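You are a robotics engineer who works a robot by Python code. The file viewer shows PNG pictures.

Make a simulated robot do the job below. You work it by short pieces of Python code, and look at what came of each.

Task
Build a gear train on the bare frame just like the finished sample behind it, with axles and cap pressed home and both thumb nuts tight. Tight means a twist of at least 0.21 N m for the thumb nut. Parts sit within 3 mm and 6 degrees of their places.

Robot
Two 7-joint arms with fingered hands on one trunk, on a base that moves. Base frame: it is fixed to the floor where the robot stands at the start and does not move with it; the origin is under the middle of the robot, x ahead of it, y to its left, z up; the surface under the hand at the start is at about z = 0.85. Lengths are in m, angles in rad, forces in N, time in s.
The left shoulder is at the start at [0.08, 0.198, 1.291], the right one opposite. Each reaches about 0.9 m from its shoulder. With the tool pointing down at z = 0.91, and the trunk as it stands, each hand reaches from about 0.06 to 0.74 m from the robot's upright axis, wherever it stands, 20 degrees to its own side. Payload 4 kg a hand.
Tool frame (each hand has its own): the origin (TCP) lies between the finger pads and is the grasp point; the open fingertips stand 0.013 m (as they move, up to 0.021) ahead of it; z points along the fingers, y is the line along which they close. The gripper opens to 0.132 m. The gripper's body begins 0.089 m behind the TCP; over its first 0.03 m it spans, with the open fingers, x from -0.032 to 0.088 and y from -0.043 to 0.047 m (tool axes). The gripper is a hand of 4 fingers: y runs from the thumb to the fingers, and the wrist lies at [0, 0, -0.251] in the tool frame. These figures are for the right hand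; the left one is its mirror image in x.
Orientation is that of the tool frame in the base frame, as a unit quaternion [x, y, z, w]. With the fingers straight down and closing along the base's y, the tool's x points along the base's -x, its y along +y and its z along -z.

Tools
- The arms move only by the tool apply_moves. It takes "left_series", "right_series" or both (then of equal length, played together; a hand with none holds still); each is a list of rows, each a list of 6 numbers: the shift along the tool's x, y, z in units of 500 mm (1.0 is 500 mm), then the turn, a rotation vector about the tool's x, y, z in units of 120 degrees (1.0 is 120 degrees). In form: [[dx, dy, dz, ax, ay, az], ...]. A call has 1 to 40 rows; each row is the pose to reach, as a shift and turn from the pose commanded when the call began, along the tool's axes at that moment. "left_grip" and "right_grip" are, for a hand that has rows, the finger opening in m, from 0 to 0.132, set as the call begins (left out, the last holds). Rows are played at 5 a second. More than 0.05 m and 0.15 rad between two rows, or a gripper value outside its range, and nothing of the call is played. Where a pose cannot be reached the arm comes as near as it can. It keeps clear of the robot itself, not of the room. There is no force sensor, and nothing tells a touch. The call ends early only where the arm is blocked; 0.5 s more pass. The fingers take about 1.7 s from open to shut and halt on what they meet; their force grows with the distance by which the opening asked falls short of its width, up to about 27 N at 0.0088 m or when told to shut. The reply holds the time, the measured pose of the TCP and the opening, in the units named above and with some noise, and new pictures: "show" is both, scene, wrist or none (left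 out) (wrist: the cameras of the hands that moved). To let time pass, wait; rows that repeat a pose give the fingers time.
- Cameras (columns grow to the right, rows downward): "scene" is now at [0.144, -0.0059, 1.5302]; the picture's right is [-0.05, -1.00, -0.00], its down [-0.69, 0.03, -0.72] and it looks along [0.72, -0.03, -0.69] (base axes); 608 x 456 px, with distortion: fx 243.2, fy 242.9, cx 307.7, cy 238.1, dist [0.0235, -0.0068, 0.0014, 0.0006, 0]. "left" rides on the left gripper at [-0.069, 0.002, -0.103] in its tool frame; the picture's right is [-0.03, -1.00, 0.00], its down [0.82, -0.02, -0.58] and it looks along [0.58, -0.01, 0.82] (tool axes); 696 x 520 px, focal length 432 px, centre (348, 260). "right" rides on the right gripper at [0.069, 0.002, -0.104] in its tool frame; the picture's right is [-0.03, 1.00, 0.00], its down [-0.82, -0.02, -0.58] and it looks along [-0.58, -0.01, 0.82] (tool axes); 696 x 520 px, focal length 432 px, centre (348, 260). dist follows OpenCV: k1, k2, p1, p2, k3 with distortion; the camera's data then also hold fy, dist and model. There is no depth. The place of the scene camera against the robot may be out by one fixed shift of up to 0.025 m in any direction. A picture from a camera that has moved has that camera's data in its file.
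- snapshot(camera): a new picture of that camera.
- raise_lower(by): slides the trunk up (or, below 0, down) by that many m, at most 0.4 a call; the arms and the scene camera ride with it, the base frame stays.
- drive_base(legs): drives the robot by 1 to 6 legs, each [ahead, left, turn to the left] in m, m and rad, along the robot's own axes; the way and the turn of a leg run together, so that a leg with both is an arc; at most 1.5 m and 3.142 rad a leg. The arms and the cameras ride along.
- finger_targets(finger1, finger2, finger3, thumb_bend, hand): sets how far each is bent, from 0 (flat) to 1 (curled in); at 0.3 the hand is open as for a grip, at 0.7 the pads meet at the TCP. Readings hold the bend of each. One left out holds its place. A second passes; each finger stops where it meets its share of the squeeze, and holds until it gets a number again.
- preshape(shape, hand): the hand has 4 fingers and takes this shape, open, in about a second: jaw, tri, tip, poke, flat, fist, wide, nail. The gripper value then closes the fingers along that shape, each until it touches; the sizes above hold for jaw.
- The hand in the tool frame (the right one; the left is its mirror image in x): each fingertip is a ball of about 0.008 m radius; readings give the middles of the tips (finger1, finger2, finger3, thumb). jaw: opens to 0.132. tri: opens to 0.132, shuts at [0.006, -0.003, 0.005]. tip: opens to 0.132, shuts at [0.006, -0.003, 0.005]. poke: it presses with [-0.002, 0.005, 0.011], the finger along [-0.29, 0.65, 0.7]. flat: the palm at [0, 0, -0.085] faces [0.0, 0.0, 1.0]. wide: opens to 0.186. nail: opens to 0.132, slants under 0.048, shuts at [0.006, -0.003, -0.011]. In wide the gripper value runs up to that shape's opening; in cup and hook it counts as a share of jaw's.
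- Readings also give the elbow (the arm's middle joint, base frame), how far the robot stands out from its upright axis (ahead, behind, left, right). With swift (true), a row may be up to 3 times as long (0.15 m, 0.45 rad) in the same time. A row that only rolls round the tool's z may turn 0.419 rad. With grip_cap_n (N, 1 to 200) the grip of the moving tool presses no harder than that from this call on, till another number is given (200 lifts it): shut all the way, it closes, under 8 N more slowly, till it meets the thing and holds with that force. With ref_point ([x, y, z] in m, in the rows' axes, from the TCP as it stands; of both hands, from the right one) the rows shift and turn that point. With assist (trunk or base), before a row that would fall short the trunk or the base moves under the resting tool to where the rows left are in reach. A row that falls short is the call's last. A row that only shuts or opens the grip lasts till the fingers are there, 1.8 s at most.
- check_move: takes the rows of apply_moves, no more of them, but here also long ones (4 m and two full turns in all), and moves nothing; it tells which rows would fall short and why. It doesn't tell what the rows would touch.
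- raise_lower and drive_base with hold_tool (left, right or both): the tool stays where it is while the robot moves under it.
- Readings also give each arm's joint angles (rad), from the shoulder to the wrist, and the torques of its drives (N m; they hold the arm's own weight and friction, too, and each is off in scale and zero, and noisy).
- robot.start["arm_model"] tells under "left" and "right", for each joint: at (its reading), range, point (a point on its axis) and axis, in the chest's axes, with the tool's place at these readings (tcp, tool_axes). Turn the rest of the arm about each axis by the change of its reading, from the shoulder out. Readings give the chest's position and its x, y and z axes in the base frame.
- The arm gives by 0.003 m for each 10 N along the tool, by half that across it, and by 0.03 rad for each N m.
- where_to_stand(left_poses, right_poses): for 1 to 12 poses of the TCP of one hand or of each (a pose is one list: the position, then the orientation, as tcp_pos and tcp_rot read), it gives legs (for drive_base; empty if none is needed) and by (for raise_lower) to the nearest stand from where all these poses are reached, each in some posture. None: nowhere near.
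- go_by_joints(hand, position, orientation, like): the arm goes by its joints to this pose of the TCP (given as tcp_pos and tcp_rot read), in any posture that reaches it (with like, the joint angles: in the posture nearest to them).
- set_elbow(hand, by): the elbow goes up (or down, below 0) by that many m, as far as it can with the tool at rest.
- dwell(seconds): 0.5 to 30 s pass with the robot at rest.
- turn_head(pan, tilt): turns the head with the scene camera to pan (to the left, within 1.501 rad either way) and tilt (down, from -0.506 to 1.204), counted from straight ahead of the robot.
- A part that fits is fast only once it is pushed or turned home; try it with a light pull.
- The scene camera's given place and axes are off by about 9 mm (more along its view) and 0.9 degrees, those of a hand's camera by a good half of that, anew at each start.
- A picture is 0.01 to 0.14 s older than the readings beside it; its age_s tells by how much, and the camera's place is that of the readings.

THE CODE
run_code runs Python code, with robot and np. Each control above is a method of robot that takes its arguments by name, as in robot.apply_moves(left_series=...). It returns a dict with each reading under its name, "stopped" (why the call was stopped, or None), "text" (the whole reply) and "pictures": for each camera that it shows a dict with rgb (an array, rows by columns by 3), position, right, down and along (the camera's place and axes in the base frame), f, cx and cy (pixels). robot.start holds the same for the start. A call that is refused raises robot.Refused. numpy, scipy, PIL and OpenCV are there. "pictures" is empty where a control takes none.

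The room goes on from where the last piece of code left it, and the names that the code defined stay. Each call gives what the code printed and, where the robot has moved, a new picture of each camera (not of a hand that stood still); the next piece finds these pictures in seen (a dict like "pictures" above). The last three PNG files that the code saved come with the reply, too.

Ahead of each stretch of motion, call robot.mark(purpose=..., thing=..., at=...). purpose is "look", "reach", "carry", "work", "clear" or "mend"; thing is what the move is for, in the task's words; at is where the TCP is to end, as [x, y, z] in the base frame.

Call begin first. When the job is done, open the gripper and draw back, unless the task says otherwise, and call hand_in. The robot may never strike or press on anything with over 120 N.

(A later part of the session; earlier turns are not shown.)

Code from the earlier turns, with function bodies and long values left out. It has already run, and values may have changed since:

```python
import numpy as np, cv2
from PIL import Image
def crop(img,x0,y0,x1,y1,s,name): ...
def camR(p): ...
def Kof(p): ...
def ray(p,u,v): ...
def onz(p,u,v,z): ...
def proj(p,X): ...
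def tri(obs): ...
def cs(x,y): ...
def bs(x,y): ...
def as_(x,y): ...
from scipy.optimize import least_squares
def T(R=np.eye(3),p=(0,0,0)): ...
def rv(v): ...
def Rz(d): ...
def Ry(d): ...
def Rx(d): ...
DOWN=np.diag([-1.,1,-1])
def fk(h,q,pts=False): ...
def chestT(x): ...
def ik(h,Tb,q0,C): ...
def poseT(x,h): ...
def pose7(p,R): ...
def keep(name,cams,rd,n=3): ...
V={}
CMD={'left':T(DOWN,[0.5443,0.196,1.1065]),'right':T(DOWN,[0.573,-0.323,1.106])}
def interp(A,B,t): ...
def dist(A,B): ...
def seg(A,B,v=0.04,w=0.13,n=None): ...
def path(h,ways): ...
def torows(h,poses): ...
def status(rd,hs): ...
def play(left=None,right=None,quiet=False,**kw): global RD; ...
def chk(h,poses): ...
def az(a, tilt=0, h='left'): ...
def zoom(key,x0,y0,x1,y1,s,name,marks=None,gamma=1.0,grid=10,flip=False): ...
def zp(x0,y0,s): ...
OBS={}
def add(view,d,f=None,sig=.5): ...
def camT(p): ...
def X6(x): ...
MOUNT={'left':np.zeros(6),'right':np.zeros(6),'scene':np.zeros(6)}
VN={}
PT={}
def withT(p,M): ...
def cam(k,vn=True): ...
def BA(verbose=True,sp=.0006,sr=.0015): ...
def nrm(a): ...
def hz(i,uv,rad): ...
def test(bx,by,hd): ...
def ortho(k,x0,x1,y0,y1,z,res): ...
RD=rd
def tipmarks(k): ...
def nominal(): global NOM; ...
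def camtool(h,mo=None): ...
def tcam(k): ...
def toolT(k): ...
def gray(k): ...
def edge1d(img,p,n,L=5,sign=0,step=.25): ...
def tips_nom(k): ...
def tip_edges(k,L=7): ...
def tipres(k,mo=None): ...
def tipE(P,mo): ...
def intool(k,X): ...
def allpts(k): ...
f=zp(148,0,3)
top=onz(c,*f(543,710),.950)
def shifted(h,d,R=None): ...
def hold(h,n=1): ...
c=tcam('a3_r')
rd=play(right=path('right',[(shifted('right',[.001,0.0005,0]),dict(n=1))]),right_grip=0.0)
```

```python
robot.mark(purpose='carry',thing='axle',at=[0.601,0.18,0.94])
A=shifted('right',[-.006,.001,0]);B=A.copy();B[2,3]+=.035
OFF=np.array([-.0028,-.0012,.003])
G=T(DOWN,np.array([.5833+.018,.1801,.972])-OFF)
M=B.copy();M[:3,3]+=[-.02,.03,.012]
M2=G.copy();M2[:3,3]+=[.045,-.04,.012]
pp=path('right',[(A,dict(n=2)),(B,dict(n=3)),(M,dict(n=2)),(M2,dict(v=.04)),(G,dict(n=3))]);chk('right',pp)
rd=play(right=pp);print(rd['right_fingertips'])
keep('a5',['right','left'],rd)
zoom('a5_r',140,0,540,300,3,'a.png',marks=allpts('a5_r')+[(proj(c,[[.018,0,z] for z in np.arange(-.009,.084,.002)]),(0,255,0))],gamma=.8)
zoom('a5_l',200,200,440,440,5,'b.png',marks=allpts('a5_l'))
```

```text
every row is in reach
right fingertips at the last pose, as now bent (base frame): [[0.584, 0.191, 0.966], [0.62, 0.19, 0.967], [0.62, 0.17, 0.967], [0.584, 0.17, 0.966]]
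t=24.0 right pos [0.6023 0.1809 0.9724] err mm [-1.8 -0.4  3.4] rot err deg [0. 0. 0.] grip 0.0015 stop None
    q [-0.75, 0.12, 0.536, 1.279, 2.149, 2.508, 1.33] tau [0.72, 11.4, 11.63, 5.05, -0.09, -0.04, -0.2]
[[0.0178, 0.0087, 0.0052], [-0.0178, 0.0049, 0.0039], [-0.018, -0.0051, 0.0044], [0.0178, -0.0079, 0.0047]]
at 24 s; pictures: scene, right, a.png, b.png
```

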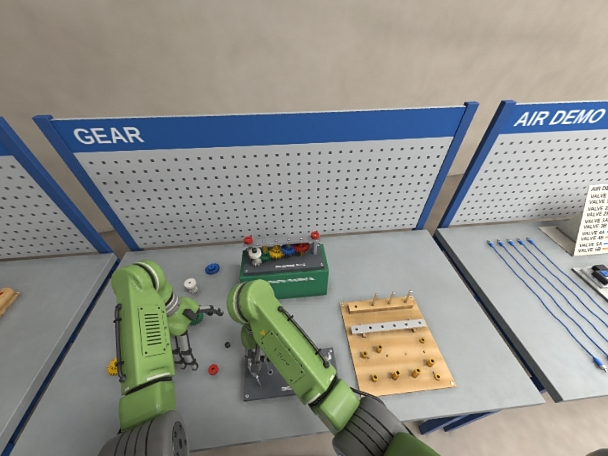

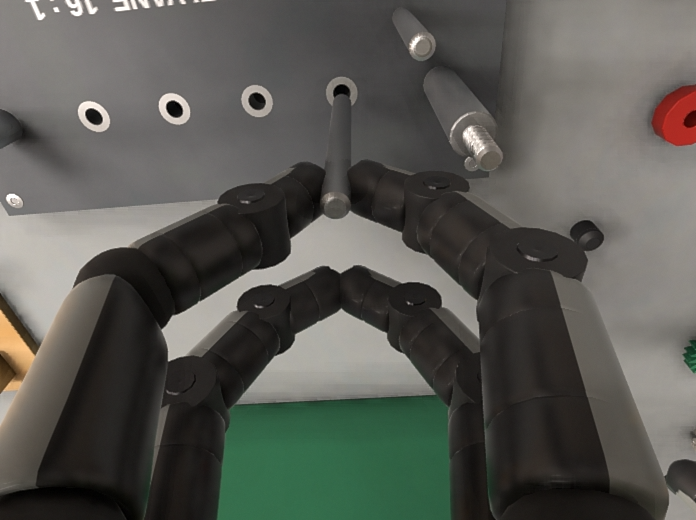

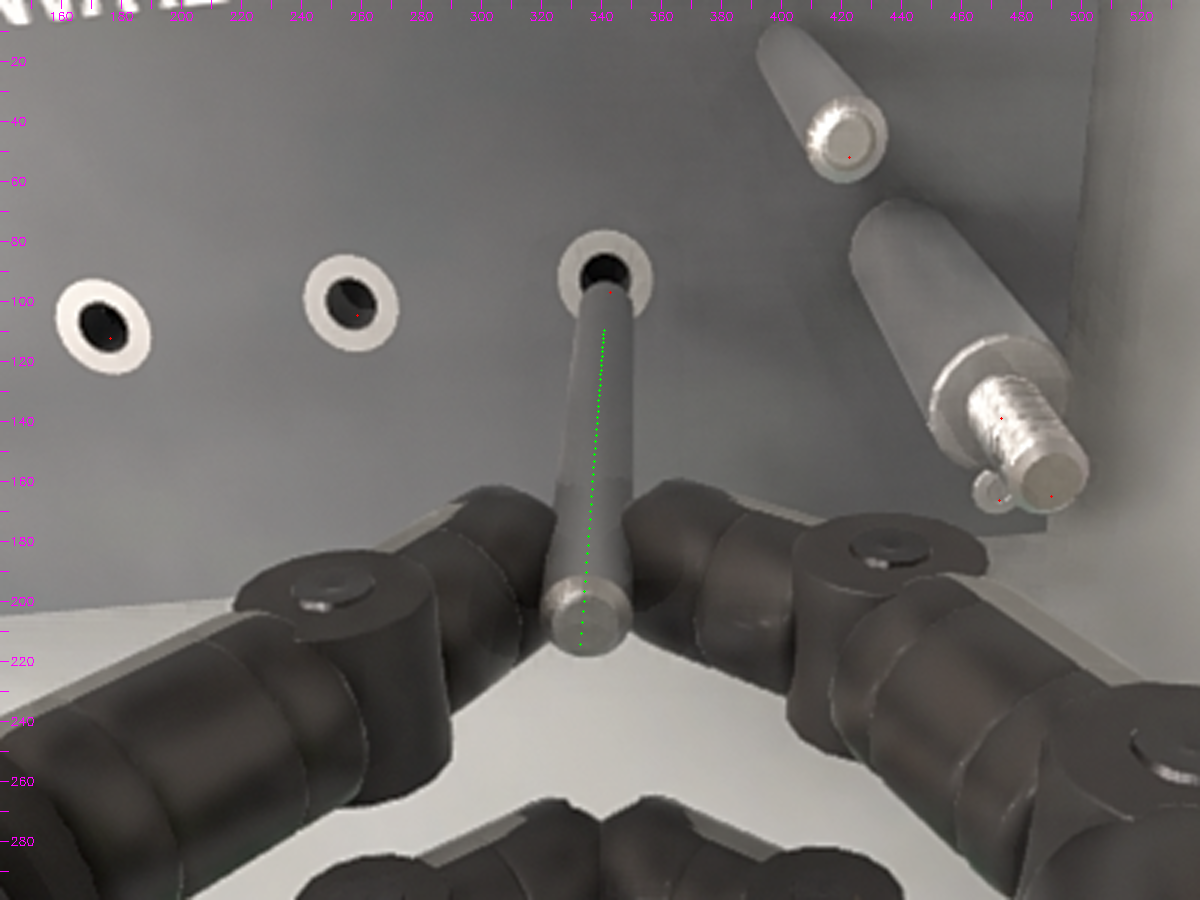

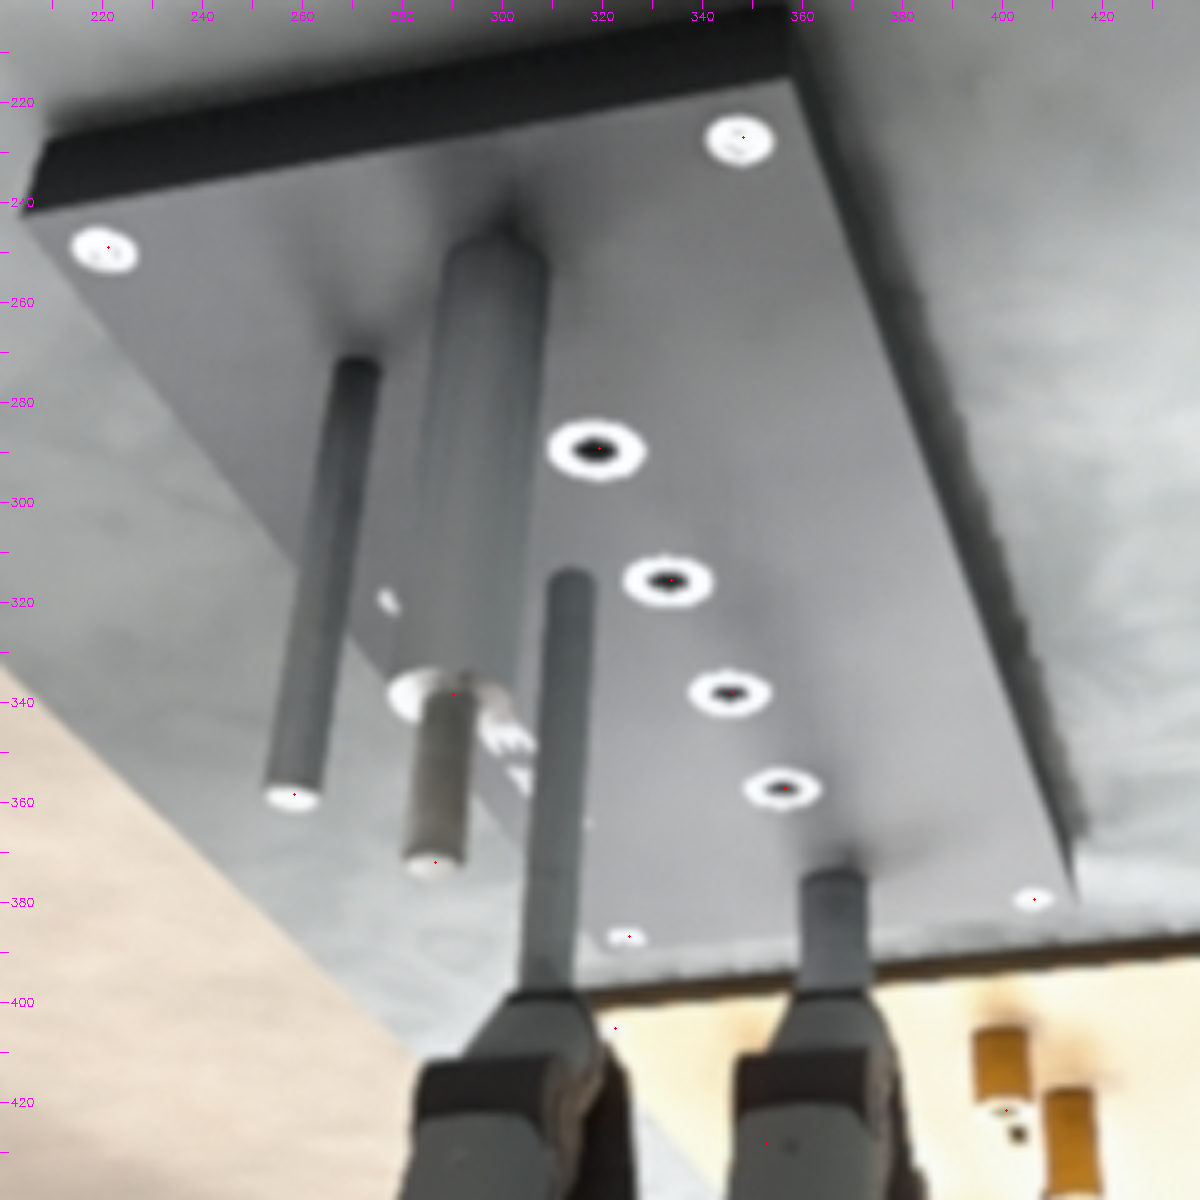

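```python
def rgbf(k): return V[k]['rgb'].astype(float)
def circ_pts(X,r,n=36,a0=0,a1=360):
    a=np.radians(np.linspace(a0,a1,n,endpoint=(a1-a0)<360));return np.array(X)+r*np.c_[np.cos(a),np.sin(a),0*a]
def fit_ring(k,X,r,sign=-1,L=6,c=None,free_r=True,a0=0,a1=360,thr=6,n=40,img=None,ret=False):
    c=c or cam(k);g=img if img is not None else (gray(k) if sign else rgbf(k));X=np.array(X,float);H,W=g.shape[:2]
    for it,LL in enumerate((L,max(2,L/2),2)):
        P=circ_pts(X,r,n,a0,a1);U=proj(c,P);U2=proj(c,circ_pts(X,r,n,a0+1,a1+1));u0=proj(c,X)[0];E=[]
        for q,q2 in zip(U,U2):
            if not(2<q[0]<W-3 and 2<q[1]<H-3): continue
            t=(q2-q)/nrm(q2-q);nn=np.array([t[1],-t[0]]);nn*=np.sign(nn@(q-u0))
            p,s_=edge1d(g,q,nn,LL,sign)
            if s_>thr: E.append(p)
        if len(E)<max(6,n*.3): return None
        Q=np.array([onz(c,*p,X[2])[:2] for p in E])
        o=least_squares(lambda x:np.r_[np.linalg.norm(Q-x[:2],axis=1)-x[2],(x[2]-r)*(.3 if free_r else 30)]*1000,np.r_[X[:2],r],loss='cauchy',f_scale=.15)
        X=np.r_[o.x[:2],X[2]]
        if free_r and it>0: r=o.x[2]
    inl=(np.abs(o.fun[:-1])<.35).sum()/n
    out=dict(X=X,r=o.x[2],uv=proj(c,X)[0],inl=inl,E=np.array(E))
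    return out
def refine(k,names=None,sp=.001,sr=.002):
    ob=[(n,o) for (v,n),o in OBS.items() if v==k and n in PT and (names is None or n in names)]
    P=np.array([PT[n] for n,o in ob]);U=np.array([o for n,o in ob]);M=camT(V[k])@X6(MOUNT[V[k]['cam']])
    f=lambda x:np.r_[((proj(withT(V[k],M@X6(x)),P)-U[:,:2])/U[:,2:]).ravel(),x[:3]/sp,x[3:]/sr]
    o=least_squares(f,np.zeros(6),x_scale=.001,loss='soft_l1',f_scale=2);VN[k]=o.x
    return o.fun[:-6].reshape(-1,2)*U[:,2:]
RING={'H1':.008,'H2':.008,'H3':.008,'H4':.008,'Ffl':.004,'Ffr':.004,'Fbl':.004,'Fbr':.004}
def loc(k,names=('H1','H2','H3','H4'),show=True,mininl=.45):
    for it in range(2):
        got=[]
        for n in names:
            o=fit_ring(k,PT[n],RING[n],L=7 if it==0 else 3)
            OBS.pop((k,n),None)
            if o and o['inl']>mininl: OBS[(k,n)]=(*o['uv'],.3 if n[0]=='H' else .6);got.append((n,round(o['r']*1000,2),round(o['inl'],2)))
        e=refine(k)
    if show: print(k,got,'res',np.round(np.abs(e).max(),2),'vn',np.round(VN[k]*1000,1))
def cyl_edges(k,A,B,r,c=None,L=5,n=25,thr=2.,sign=0):
    c=c or cam(k);g=rgbf(k) if sign==0 else gray(k);E=[];A=np.array(A);B=np.array(B)
    for t in np.linspace(0,1,n):
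        P=A*(1-t)+B*t;s_=np.cross(B-A,P-c['position']);s_/=nrm(s_)
        for sg in(1,-1):
            q=proj(c,P+sg*r*s_)[0];q2=proj(c,P+sg*r*s_+(B-A)*.01)[0];tt=(q2-q)/nrm(q2-q);nn=np.array([tt[1],-tt[0]]);nn*=np.sign(nn@(q-proj(c,P)[0]))
            p,st=edge1d(g,q,nn,L,sign)
            if st>thr: E.append((*p,sg))
    return np.array(E)
def rays(c,E):
    n=np.c_[(E[:,0]-c['cx'])/c['f'],(E[:,1]-c['cy'])/c['f'],np.ones(len(E))]@camR(c).T;return n/np.linalg.norm(n,axis=1)[:,None]
def fit_cyl(spec,A,B,r,prior=.02):
    # spec: list of (view,z0,z1); line given by xy at heights A[2], B[2]
    A=np.array(A,float);B=np.array(B,float);at=lambda A,B,z:A+(B-A)*(z-A[2])/(B[2]-A[2]);A0,B0=A.copy(),B.copy()
    for L in(6,3,2):
        ED={k:cyl_edges(k,at(A,B,z0),at(A,B,z1),r,L=L) for k,z0,z1 in spec};RS={k:(cam(k)['position'],rays(cam(k),E),E[:,2]) for k,E in ED.items()}
        def f(x):
            a=np.r_[x[:2],A[2]];b=np.r_[x[2:4],B[2]];out=[]
            for i,(k,(o,d,sg)) in enumerate(RS.items()):
                nn=np.cross(b-a,d);nn/=np.linalg.norm(nn,axis=1)[:,None];out.append((nn@(o-a))*np.sign(np.sign(B[2]-A[2])*np.sign(spec[i][2]-spec[i][1]))-sg*x[4+i])
            return np.r_[np.concatenate(out)*1000,(x[:2]-A0[:2])*1000*prior,(x[2:4]-B0[:2])*1000*prior]
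        o=least_squares(f,np.r_[A[:2],B[:2],[r]*len(spec)],loss='cauchy',f_scale=.15,x_scale=.001);A[:2]=o.x[:2];B[:2]=o.x[2:4]
    print('cyl',A,B,'r',np.round(o.x[4:]*1000,2),'inl',np.round((np.abs(o.fun[:-4])<.25).mean(),2),'lean deg',np.round(np.degrees((B-A)[:2]/(B-A)[2]),2))
    return A,B,ED
add('a5_r',dict(PIN=(848,138),PL=(1051,482),PLs=(1002,403)),zp(140,0,3))
loc('a5_r',('H1','H2','H3','H4','Fbr'));loc('a5_l',tuple(RING))
print('tool',toolT('a5_r')[:3,3])
A,B,ED=fit_cyl([('a5_r',.897,.945),('a5_l',.895,.945)],PT['H1']+[0,0,.025],PT['H1']+[0,0,.1],.0035)
print('H1',PT['H1'],'bottom uv->',tri([(cam('a5_l'),313.8,314.5),(cam('a5_r'),341,101)]))
zoom('a5_r',290,60,400,230,6,'a.png',marks=allpts('a5_r')+[(ED['a5_r'][:,:2],(0,255,0))],gamma=.8)
zoom('a5_l',280,270,380,410,7,'b.png',marks=allpts('a5_l')+[(ED['a5_l'][:,:2],(0,255,0))])
```

```text
a5_r [('H1', np.float64(7.48), np.float64(0.78)), ('H2', np.float64(7.49), np.float64(1.0)), ('H3', np.float64(7.51), np.float64(1.0)), ('H4', np.float64(7.52), np.float64(1.0)), ('Fbr', np.float64(4.37), np.float64(1.0))] res 1.2 vn [ 0.4  0.8  1.3 -2.8 -0.2  1.7]
a5_l [('H1', np.float64(7.98), np.float64(0.98)), ('H2', np.float64(8.11), np.float64(0.85)), ('H3', np.float64(7.82), np.float64(0.62)), ('H4', np.float64(7.81), np.float64(0.55)), ('Ffl', np.float64(4.65), np.float64(1.0)), ('Ffr', np.float64(4.51), np.float64(0.6)), ('Fbl', np.float64(4.49), np.float64(1.0)), ('Fbr', np.float64(4.92), np.float64(0.48))] res 0.41 vn [ 0.4 -0.4 -0.1 -0.5  0.4  0.5]
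tool [0.6024 0.1805 0.9717]
cyl [0.5811 0.1807 0.8918] [0.5816 0.1813 0.9668] r [3.74 3.76] inl 0.86 lean deg [0.39 0.45]
H1 [0.5833 0.1801 0.8668] bottom uv-> (array([0.5807, 0.1804, 0.89  ]), [array([-0.1, -0. ]), array([-0.1,  0.1])])
at 24 s; pictures: a.png, b.png
```

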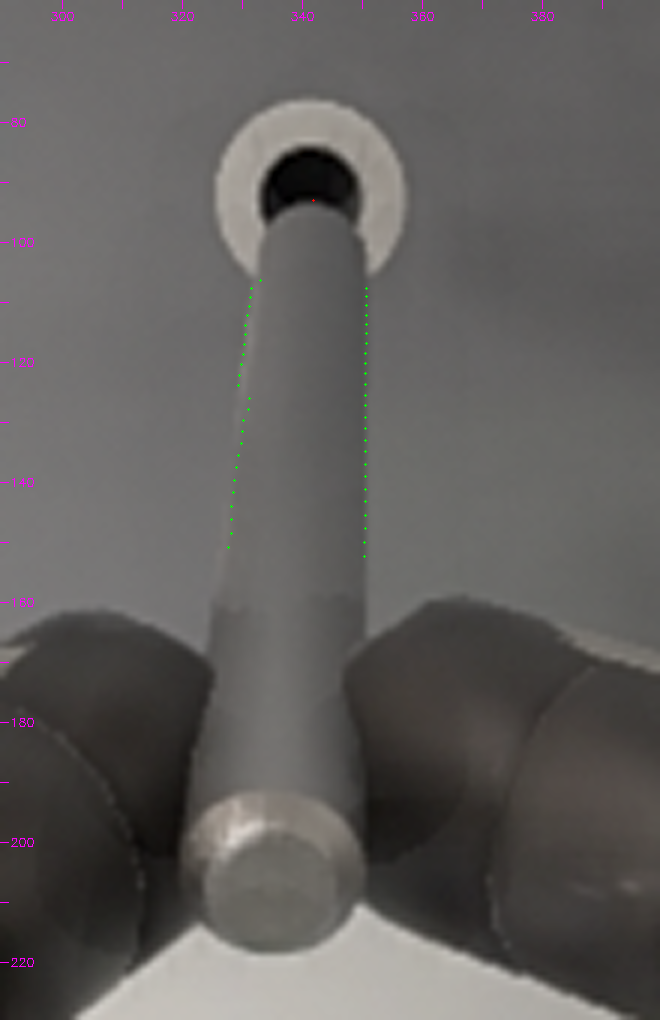

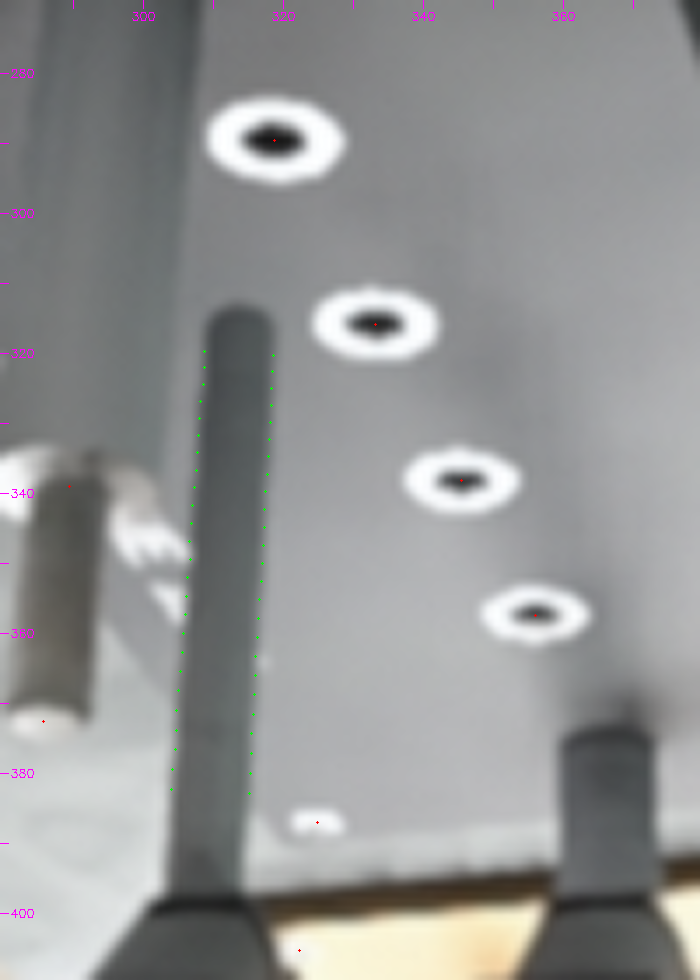

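```python
for n in RING: RING[n]=.0076 if n[0]=='H' else .0044
import io,contextlib
def qBA(show=(),tail=4):
    b=io.StringIO()
    with contextlib.redirect_stdout(b): BA(verbose=list(show))
    L=b.getvalue().split('\n');print('\n'.join(l for l in L if 'rms' not in l or float(l.split()[2])>.28))
for k in('p0_l','p2_l','p5_l'): loc(k,tuple(RING),show=False)
qBA(['H1','H2','H3','H4','PL','PIN','X2'])
A,B,ED=fit_cyl([('a5_r',.897,.945),('a5_l',.895,.945)],PT['H1']+[0,0,.025],PT['H1']+[0,0,.1],.00375)
d=PT['H1']-A;d[2]=-.020;print(d)
rd=play(right=path('right',[(shifted('right',d),dict(n=3))]))
keep('a6',['right','left'],rd)
loc('a6_r',('H1','H2','H3','H4','Fbr'));loc('a6_l',tuple(RING));print('tool',toolT('a6_r')[:3,3])
A,B,ED=fit_cyl([('a6_r',.880,.925),('a6_l',.876,.925)],PT['H1']+[0,0,.003],PT['H1']+[0,0,.08],.00375)
print('err',(A-PT['H1'])*1000)
a=zoom('a6_r',290,60,400,230,6,None,marks=allpts('a6_r')+[(ED['a6_r'][:,:2],(0,255,0))],gamma=.8)
b=zoom('a6_l',270,250,380,420,6,None,marks=allpts('a6_l')+[(ED['a6_l'][:,:2],(0,255,0))])
Image.fromarray(np.hstack([a,b])).save('a.png')
```

```text
left [-1.3 -1.  -1.4 -8.3  0.6 -6.3] +- [0.3 0.3 0.4 1.2 1.4 1.1]
right [  4.5  -2.   -5.7  -4.4 -10.7  -1.4] +- [0.3 0.3 0.4 2.  1.9 1.3]
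scene [-11.2   6.3   6.3 -12.7  -4.7   1.5] +- [4.6 4.6 1.9 5.9 5.5 2.8]
H1 [0.5829 0.1799 0.8668] [0.3 0.3 0.6]
H2 [0.5855 0.139  0.8668] [0.3 0.4 0.6]
H3 [0.5881 0.0982 0.8668] [0.3 0.4 0.6]
H4 [0.5906 0.0573 0.8668] [0.3 0.5 0.6]
PIN [0.552  0.2068 0.9374] [0.3 0.3 0.5]
PL [0.5799 0.2261 0.9579] [0.3 0.3 0.5]
X2 [ 0.7796 -0.1707  0.9502] [0.5 0.4 0.6]

cyl [0.5807 0.1804 0.8918] [0.5812 0.1809 0.9668] r [3.99 3.78] inl 0.9 lean deg [0.38 0.35]
[ 0.0022 -0.0006 -0.02  ]
t=25.1 right pos [0.6046 0.1803 0.9526] err mm [-1.7 -0.4  3.6] rot err deg [0.11 0.11 0.  ] grip 0.0015 stop None
    q [-0.747, 0.141, 0.466, 1.281, 2.218, 2.419, 1.395] tau [0.68, 12.21, 11.12, 5.07, -0.01, -0.09, -0.17]
a6_r [('H1', np.float64(7.51), np.float64(0.8)), ('H2', np.float64(7.49), np.float64(1.0)), ('H3', np.float64(7.52), np.float64(1.0)), ('H4', np.float64(7.51), np.float64(1.0))] res 0.06 vn [ 0.5  0.2 -0.  -0.1  0.4 -0.2]
a6_l [('H1', np.float64(7.85), np.float64(0.88)), ('H2', np.float64(7.97), np.float64(0.78)), ('H3', np.float64(7.97), np.float64(0.7)), ('H4', np.float64(7.94), np.float64(0.6)), ('Ffl', np.float64(4.54), np.float64(0.95)), ('Fbl', np.float64(4.53), np.float64(1.0)), ('Fbr', np.float64(4.91), np.float64(0.57))] res 0.19 vn [ 0.2 -0.1  0.   0.3  0.5 -0. ]
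tool [0.6035 0.1799 0.9533]
cyl [0.5826 0.1802 0.8698] [0.5828 0.1804 0.9468] r [4.01 3.76] inl 0.91 lean deg [0.12 0.14]
err [-0.3548  0.2894  3.    ]
at 25 s; pictures: scene, right, a.png
```

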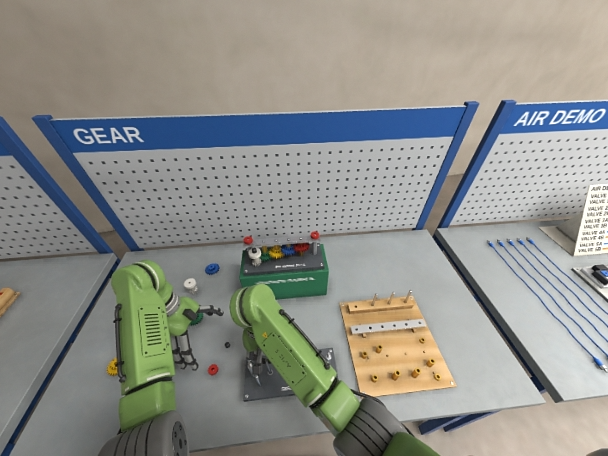

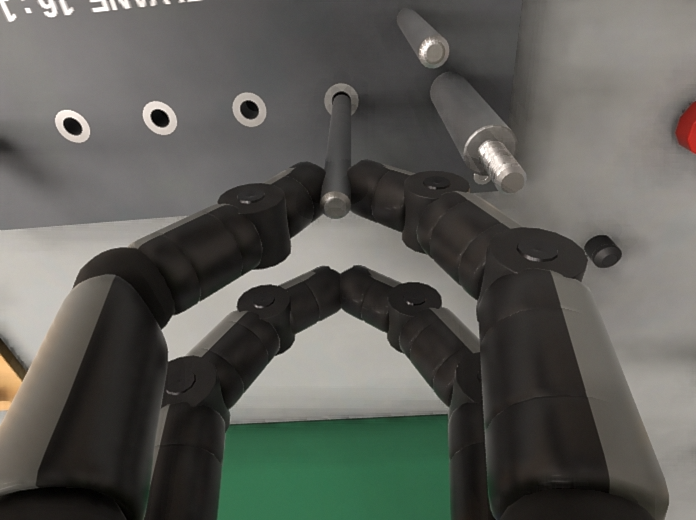

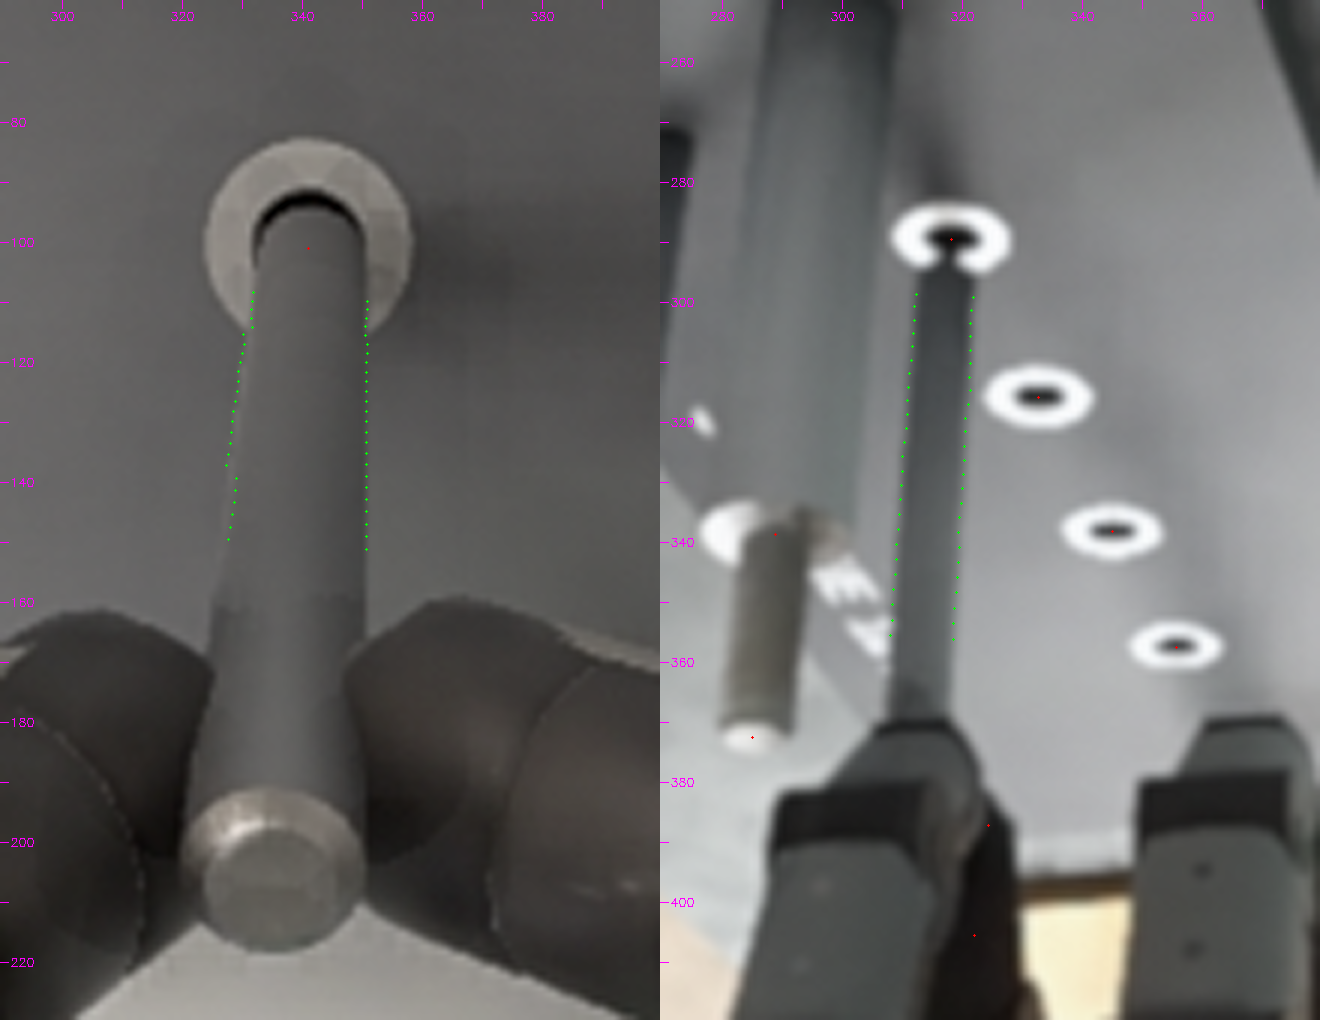

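```python
def onplane(c,u,v,ax,val):
    d=ray(c,u,v);o=np.array(c['position']);return o+d*(val-o[ax])/d[ax]
tc=tcam('a5_r')
for uv in[(436,183),(537,251),(251,196)]: print('knuckle',onplane(tc,*uv,0,.028))
def force(rd,h,ref):
    q=np.array(rd[h+'_joint angles']);M,P,A=fk(h,q,True);J=np.array([np.cross(A[i],M[:3,3]-P[i]) for i in range(7)])
    dt=np.array(rd[h+'_joint torques'])-np.array(ref[h+'_joint torques'])
    return -np.linalg.lstsq(J,dt,rcond=None)[0]
robot.mark(purpose='work',thing='axle',at=[0.6035,0.18,0.937])
ref=RD
rd=play(right=path('right',[(shifted('right',[.0003,-.0002,-.017]),dict(n=5))]))
print('F',force(rd,'right',ref),rd['right_fingertips'])
keep('a7',['right','left'],rd)
loc('a7_r',('H1','H2','H3','H4'));loc('a7_l',tuple(RING));print('tool',toolT('a7_r')[:3,3])
a=zoom('a7_r',290,60,400,230,6,None,marks=allpts('a7_r'),gamma=.8)
b=zoom('a7_l',270,250,380,420,6,None,marks=allpts('a7_l'))
Image.fromarray(np.hstack([a,b])).save('a.png')
```

```text
knuckle [ 0.028   0.0252 -0.0129]
knuckle [ 0.028   0.0389 -0.0421]
knuckle [ 0.028  -0.0184 -0.0172]
t=26.4 right pos [0.6033 0.1804 0.9358] err mm [-3.3 -0.1  3.8] rot err deg [0.11 0.11 0.  ] grip 0.0015 stop None
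    q [-0.747, 0.157, 0.414, 1.274, 2.274, 2.339, 1.45] tau [0.46, 11.6, 10.56, 4.78, 0.07, -0.18, -0.15]
F [-0.0152 -0.5385  1.5951] [[0.0178, 0.0087, 0.0052], [-0.0178, 0.0049, 0.0039], [-0.018, -0.0051, 0.0044], [0.0178, -0.0079, 0.0047]]
a7_r [('H1', np.float64(7.5), np.float64(0.78)), ('H2', np.float64(7.5), np.float64(1.0)), ('H3', np.float64(7.51), np.float64(1.0)), ('H4', np.float64(7.5), np.float64(1.0))] res 0.06 vn [ 0.5  0.8 -0.  -0.5  0.3 -0.1]
a7_l [('H1', np.float64(7.91), np.float64(0.88)), ('H2', np.float64(7.97), np.float64(0.75)), ('H3', np.float64(8.11), np.float64(0.7)), ('Ffl', np.float64(4.64), np.float64(1.0)), ('Fbl', np.float64(4.55), np.float64(1.0)), ('Fbr', np.float64(5.01), np.float64(0.6))] res 0.16 vn [ 0.1 -0.2 -0.1  0.   0.4  0.1]
tool [0.604  0.1806 0.9362]
at 26 s; pictures: scene, right, a.png
```

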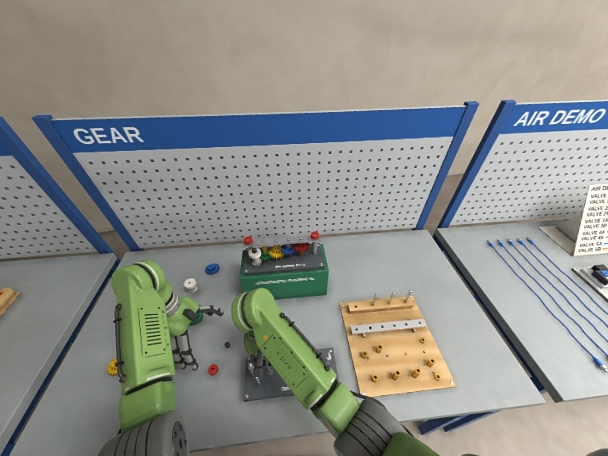

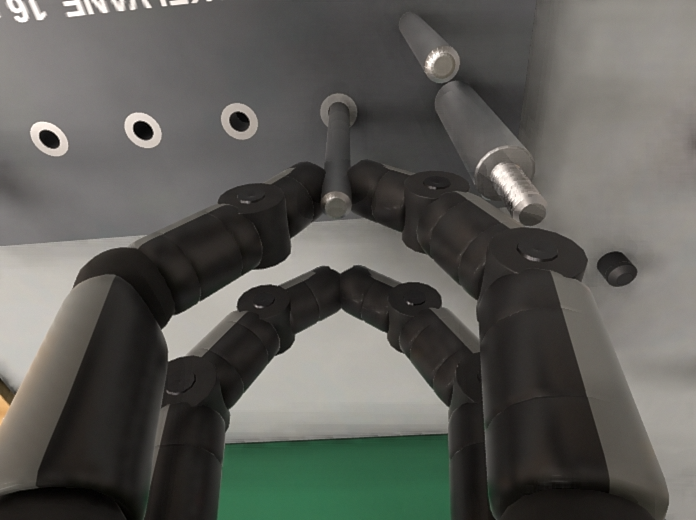

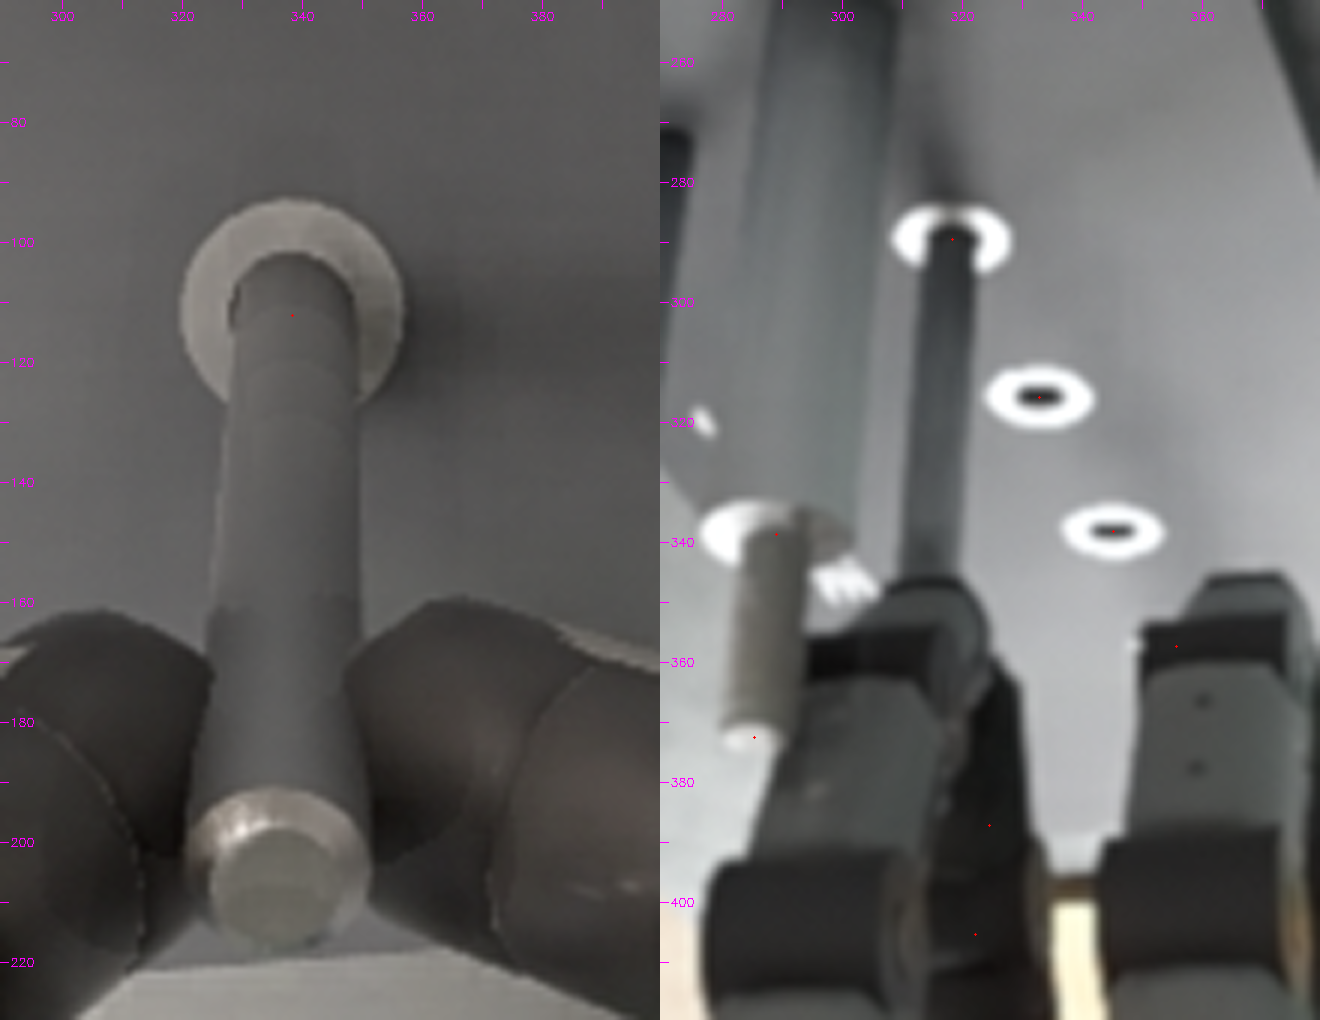

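```python
def axtop(k,n,z0=.946):
    c=cam(k);P=PT[n].copy();best=None
    for z in np.arange(z0-.006,z0+.0121,.002):
        o=fit_ring(k,[P[0],P[1],z],.00375,sign=0,L=3,a0=-70,a1=70,n=20,thr=3)
        if o and (best is None or abs(o['X'][0]-P[0])<abs(best['X'][0]-P[0])): best=o
    return best
print(onplane(cam('a7_r'),*zp(290,60,6)(274,886),0,PT['H1'][0]))
ref=RD
rd=play(right=path('right',[(shifted('right',[0,0,-.005]),dict(n=3))]))
print('F',force(rd,'right',ref),rd['right_fingertips'])
keep('a8',['right','left'],rd)
loc('a8_r',('H1','H2','H3','H4'),show=False);print('tool',toolT('a8_r')[:3,3])
a=zoom('a8_r',290,60,400,230,6,None,marks=allpts('a8_r'),gamma=.8)
b=zoom('a8_l',270,250,380,420,6,None,marks=allpts('a8_l'))
Image.fromarray(np.hstack([a,b])).save('a.png')
```

```text
[0.5829 0.1813 0.9472]
t=27.5 right pos [0.6098 0.1808 0.9311] err mm [3.2 0.3 4.1] rot err deg [0.11 0.   0.  ] grip 0.0 stop None
    q [-0.744, 0.169, 0.4, 1.265, 2.29, 2.314, 1.463] tau [-2.33, 8.07, 8.54, 3.22, 1.06, 1.36, -0.21]
F [ 8.0704 -0.1255  0.9313] [[0.0179, 0.0043, 0.0038], [-0.0178, 0.0049, 0.0039], [-0.018, -0.0051, 0.0044], [0.0167, -0.002, 0.0023]]
tool [0.6091 0.1807 0.9324]
at 27 s; pictures: scene, right, a.png
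```

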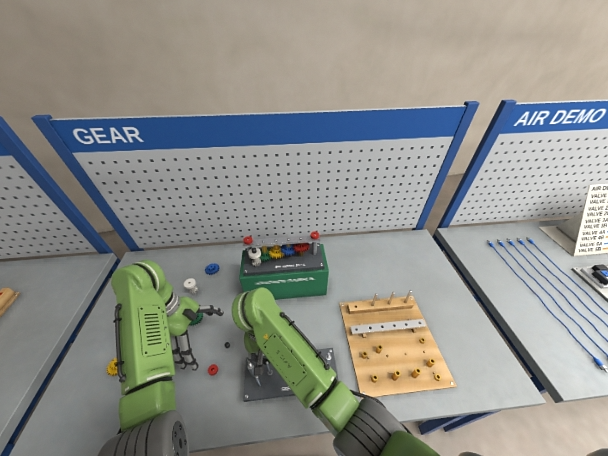

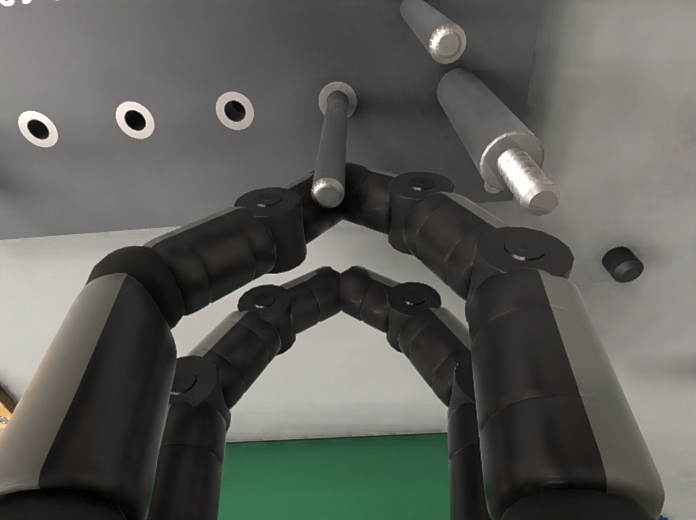

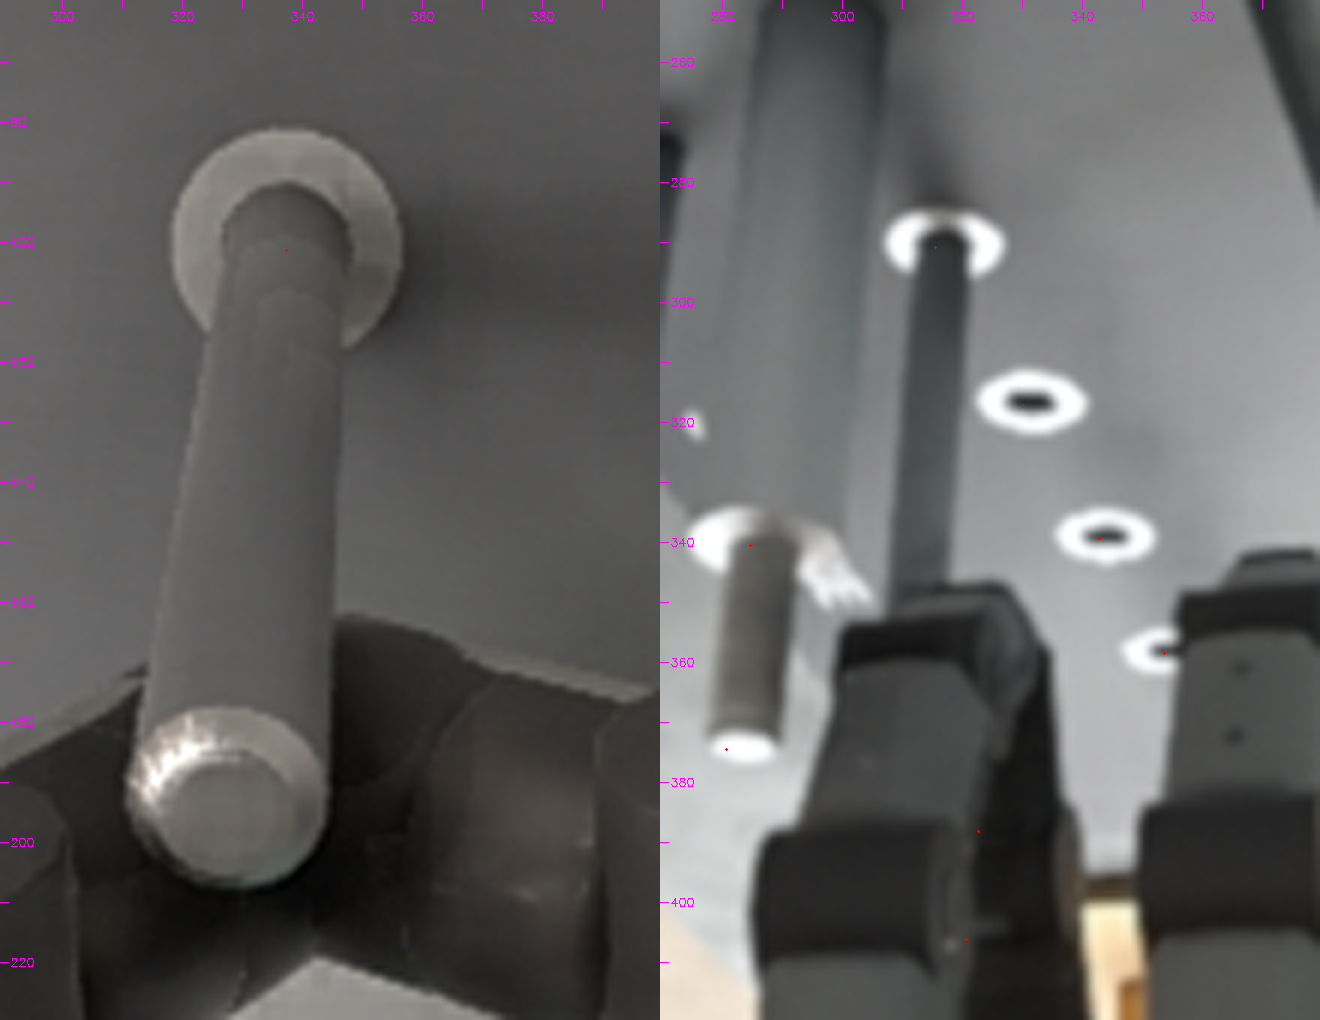

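```python
OFF=np.array([-.0025,0.,.0037])
def at(p,R=DOWN,off=None): return T(R,np.array(p,float)-(OFF if off is None else off))
H=PT['H1']
robot.mark(purpose='mend',thing='axle',at=[H[0]+.018,H[1],0.964])
pp=path('right',[(at([.6135,H[1],.933]),dict(n=1)),(at([.6135,H[1],.961]),dict(n=3)),(at([H[0]+.018,H[1],.964]),dict(n=2))])
rd=play(right=pp);print(rd['right_fingertips'])
keep('a9',['right','left'],rd)
loc('a9_r',('H1','H2','H3','H4'),show=False);loc('a9_l',tuple(RING),show=False);print('tool',toolT('a9_r')[:3,3])
line=lambda k,P,z0,z1:(proj(cam(k),[[P[0],P[1],z] for z in np.arange(z0,z1+1e-6,.002)]),(0,255,0))
a=zoom('a9_r',290,60,400,230,6,None,marks=allpts('a9_r')+[line('a9_r',H,.867,.947)],gamma=.8)
b=zoom('a9_l',270,250,380,420,6,None,marks=allpts('a9_l')+[line('a9_l',H,.867,.947)])
Image.fromarray(np.hstack([a,b])).save('a.png')
```

```text
t=29.0 right pos [0.6015 0.1797 0.9633] err mm [-1.9 -0.2  3. ] rot err deg [0.11 0.   0.  ] grip 0.0 stop None
    q [-0.75, 0.127, 0.496, 1.29, 2.183, 2.464, 1.365] tau [0.54, 11.91, 10.87, 4.61, -0.08, -0.07, -0.19]
[[0.0179, 0.0043, 0.0038], [-0.0178, 0.0049, 0.0039], [-0.018, -0.0051, 0.0044], [0.0181, -0.0019, 0.002]]
tool [0.6013 0.1803 0.9628]
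at 29 s; pictures: scene, right, a.png
```

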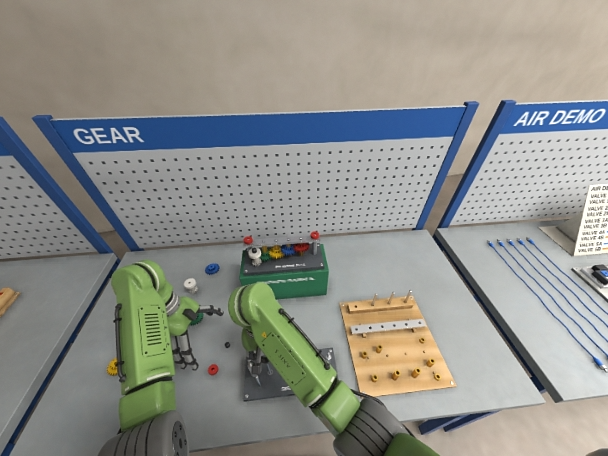

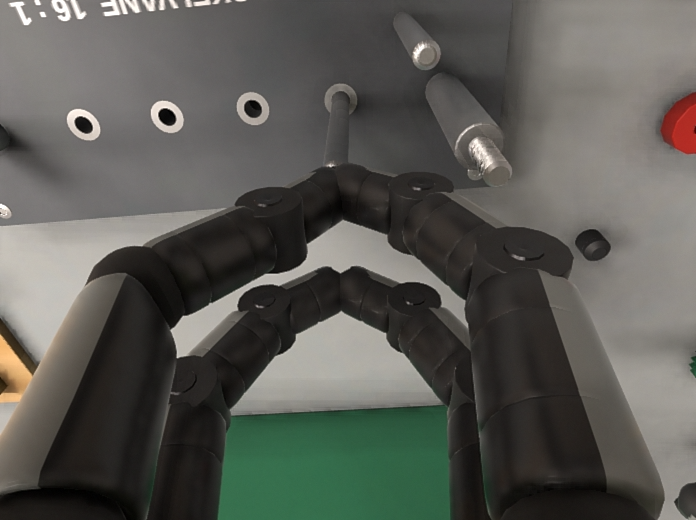

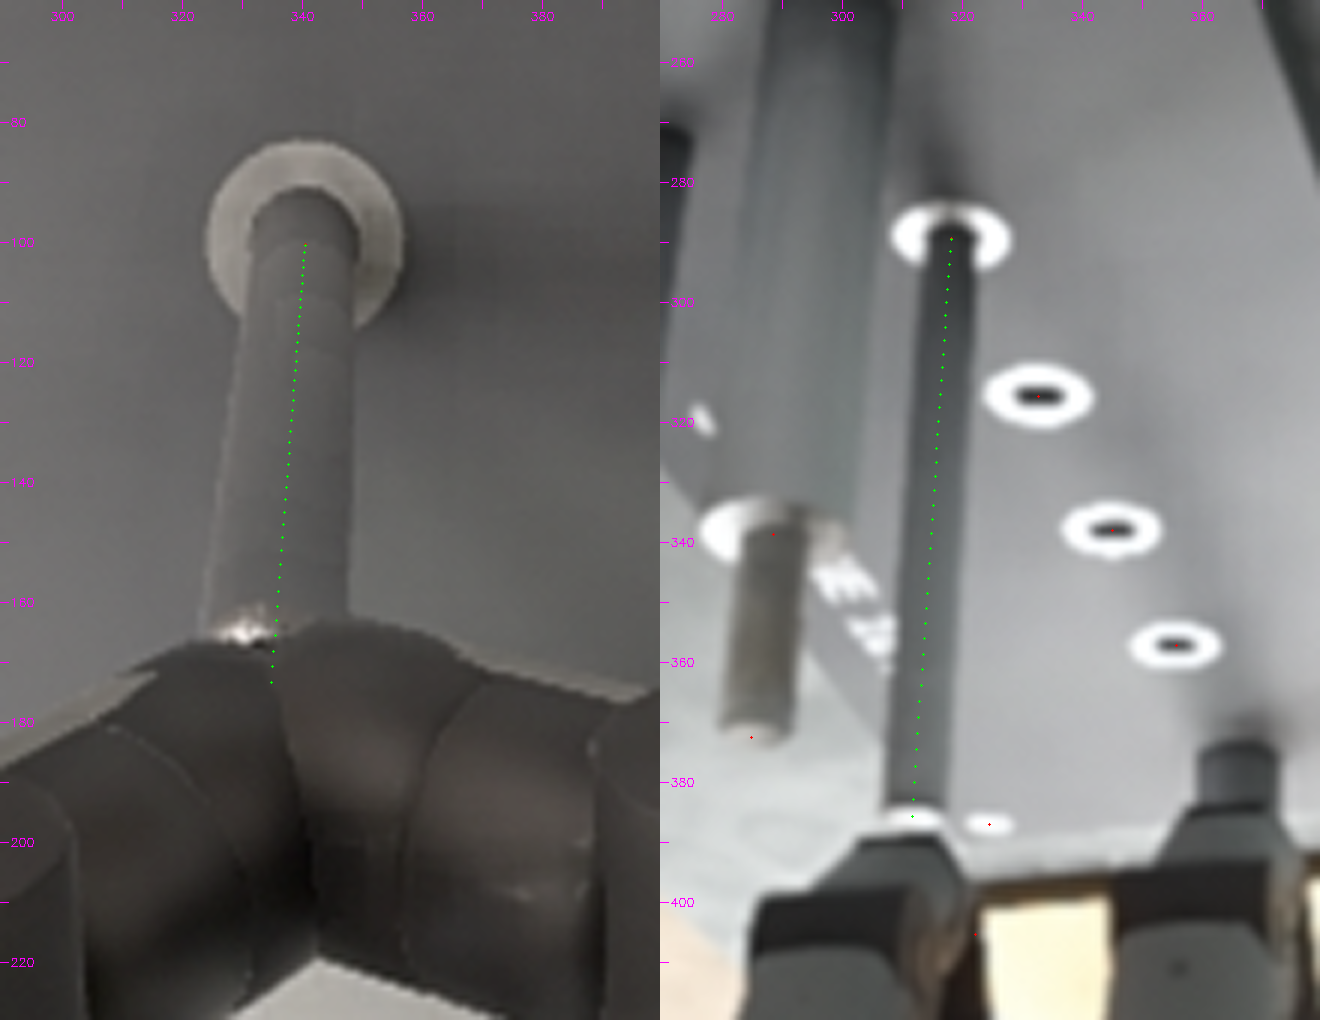

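```python
robot.mark(purpose='work',thing='axle',at=[H[0]+.018,H[1],0.957])
ref=RD
rd=play(right=path('right',[(shifted('right',[-.0003,-.0012,-.0135]),dict(n=4))]))
print('F',force(rd,'right',ref),rd['right_fingertips'])
keep('a10',['right','left'],rd)
loc('a10_r',('H1','H2','H3','H4'),show=False);loc('a10_l',tuple(RING),show=False);print('tool',toolT('a10_r')[:3,3])
a=zoom('a10_r',290,60,400,230,6,None,marks=allpts('a10_r')+[line('a10_r',H,.867,.947)],gamma=.8)
b=zoom('a10_l',270,250,380,420,6,None,marks=allpts('a10_l')+[line('a10_l',H,.867,.947)])
Image.fromarray(np.hstack([a,b])).save('a.png')
```

```text
t=30.3 right pos [0.6017 0.1797 0.9586] err mm [-1.4  1.  11.8] rot err deg [0.23 0.23 0.  ] grip 0.0001 stop None
    q [-0.745, 0.141, 0.473, 1.285, 2.211, 2.438, 1.381] tau [1.12, 4.83, 4.25, -0.32, -0.3, -0.43, -0.2]
F [-1.4363  0.3588 16.4205] [[0.0184, 0.0032, 0.0019], [-0.0178, 0.0049, 0.0039], [-0.018, -0.0051, 0.0044], [0.0184, -0.004, 0.0029]]
tool [0.6015 0.1806 0.9585]
at 30 s; pictures: scene, right, a.png
```

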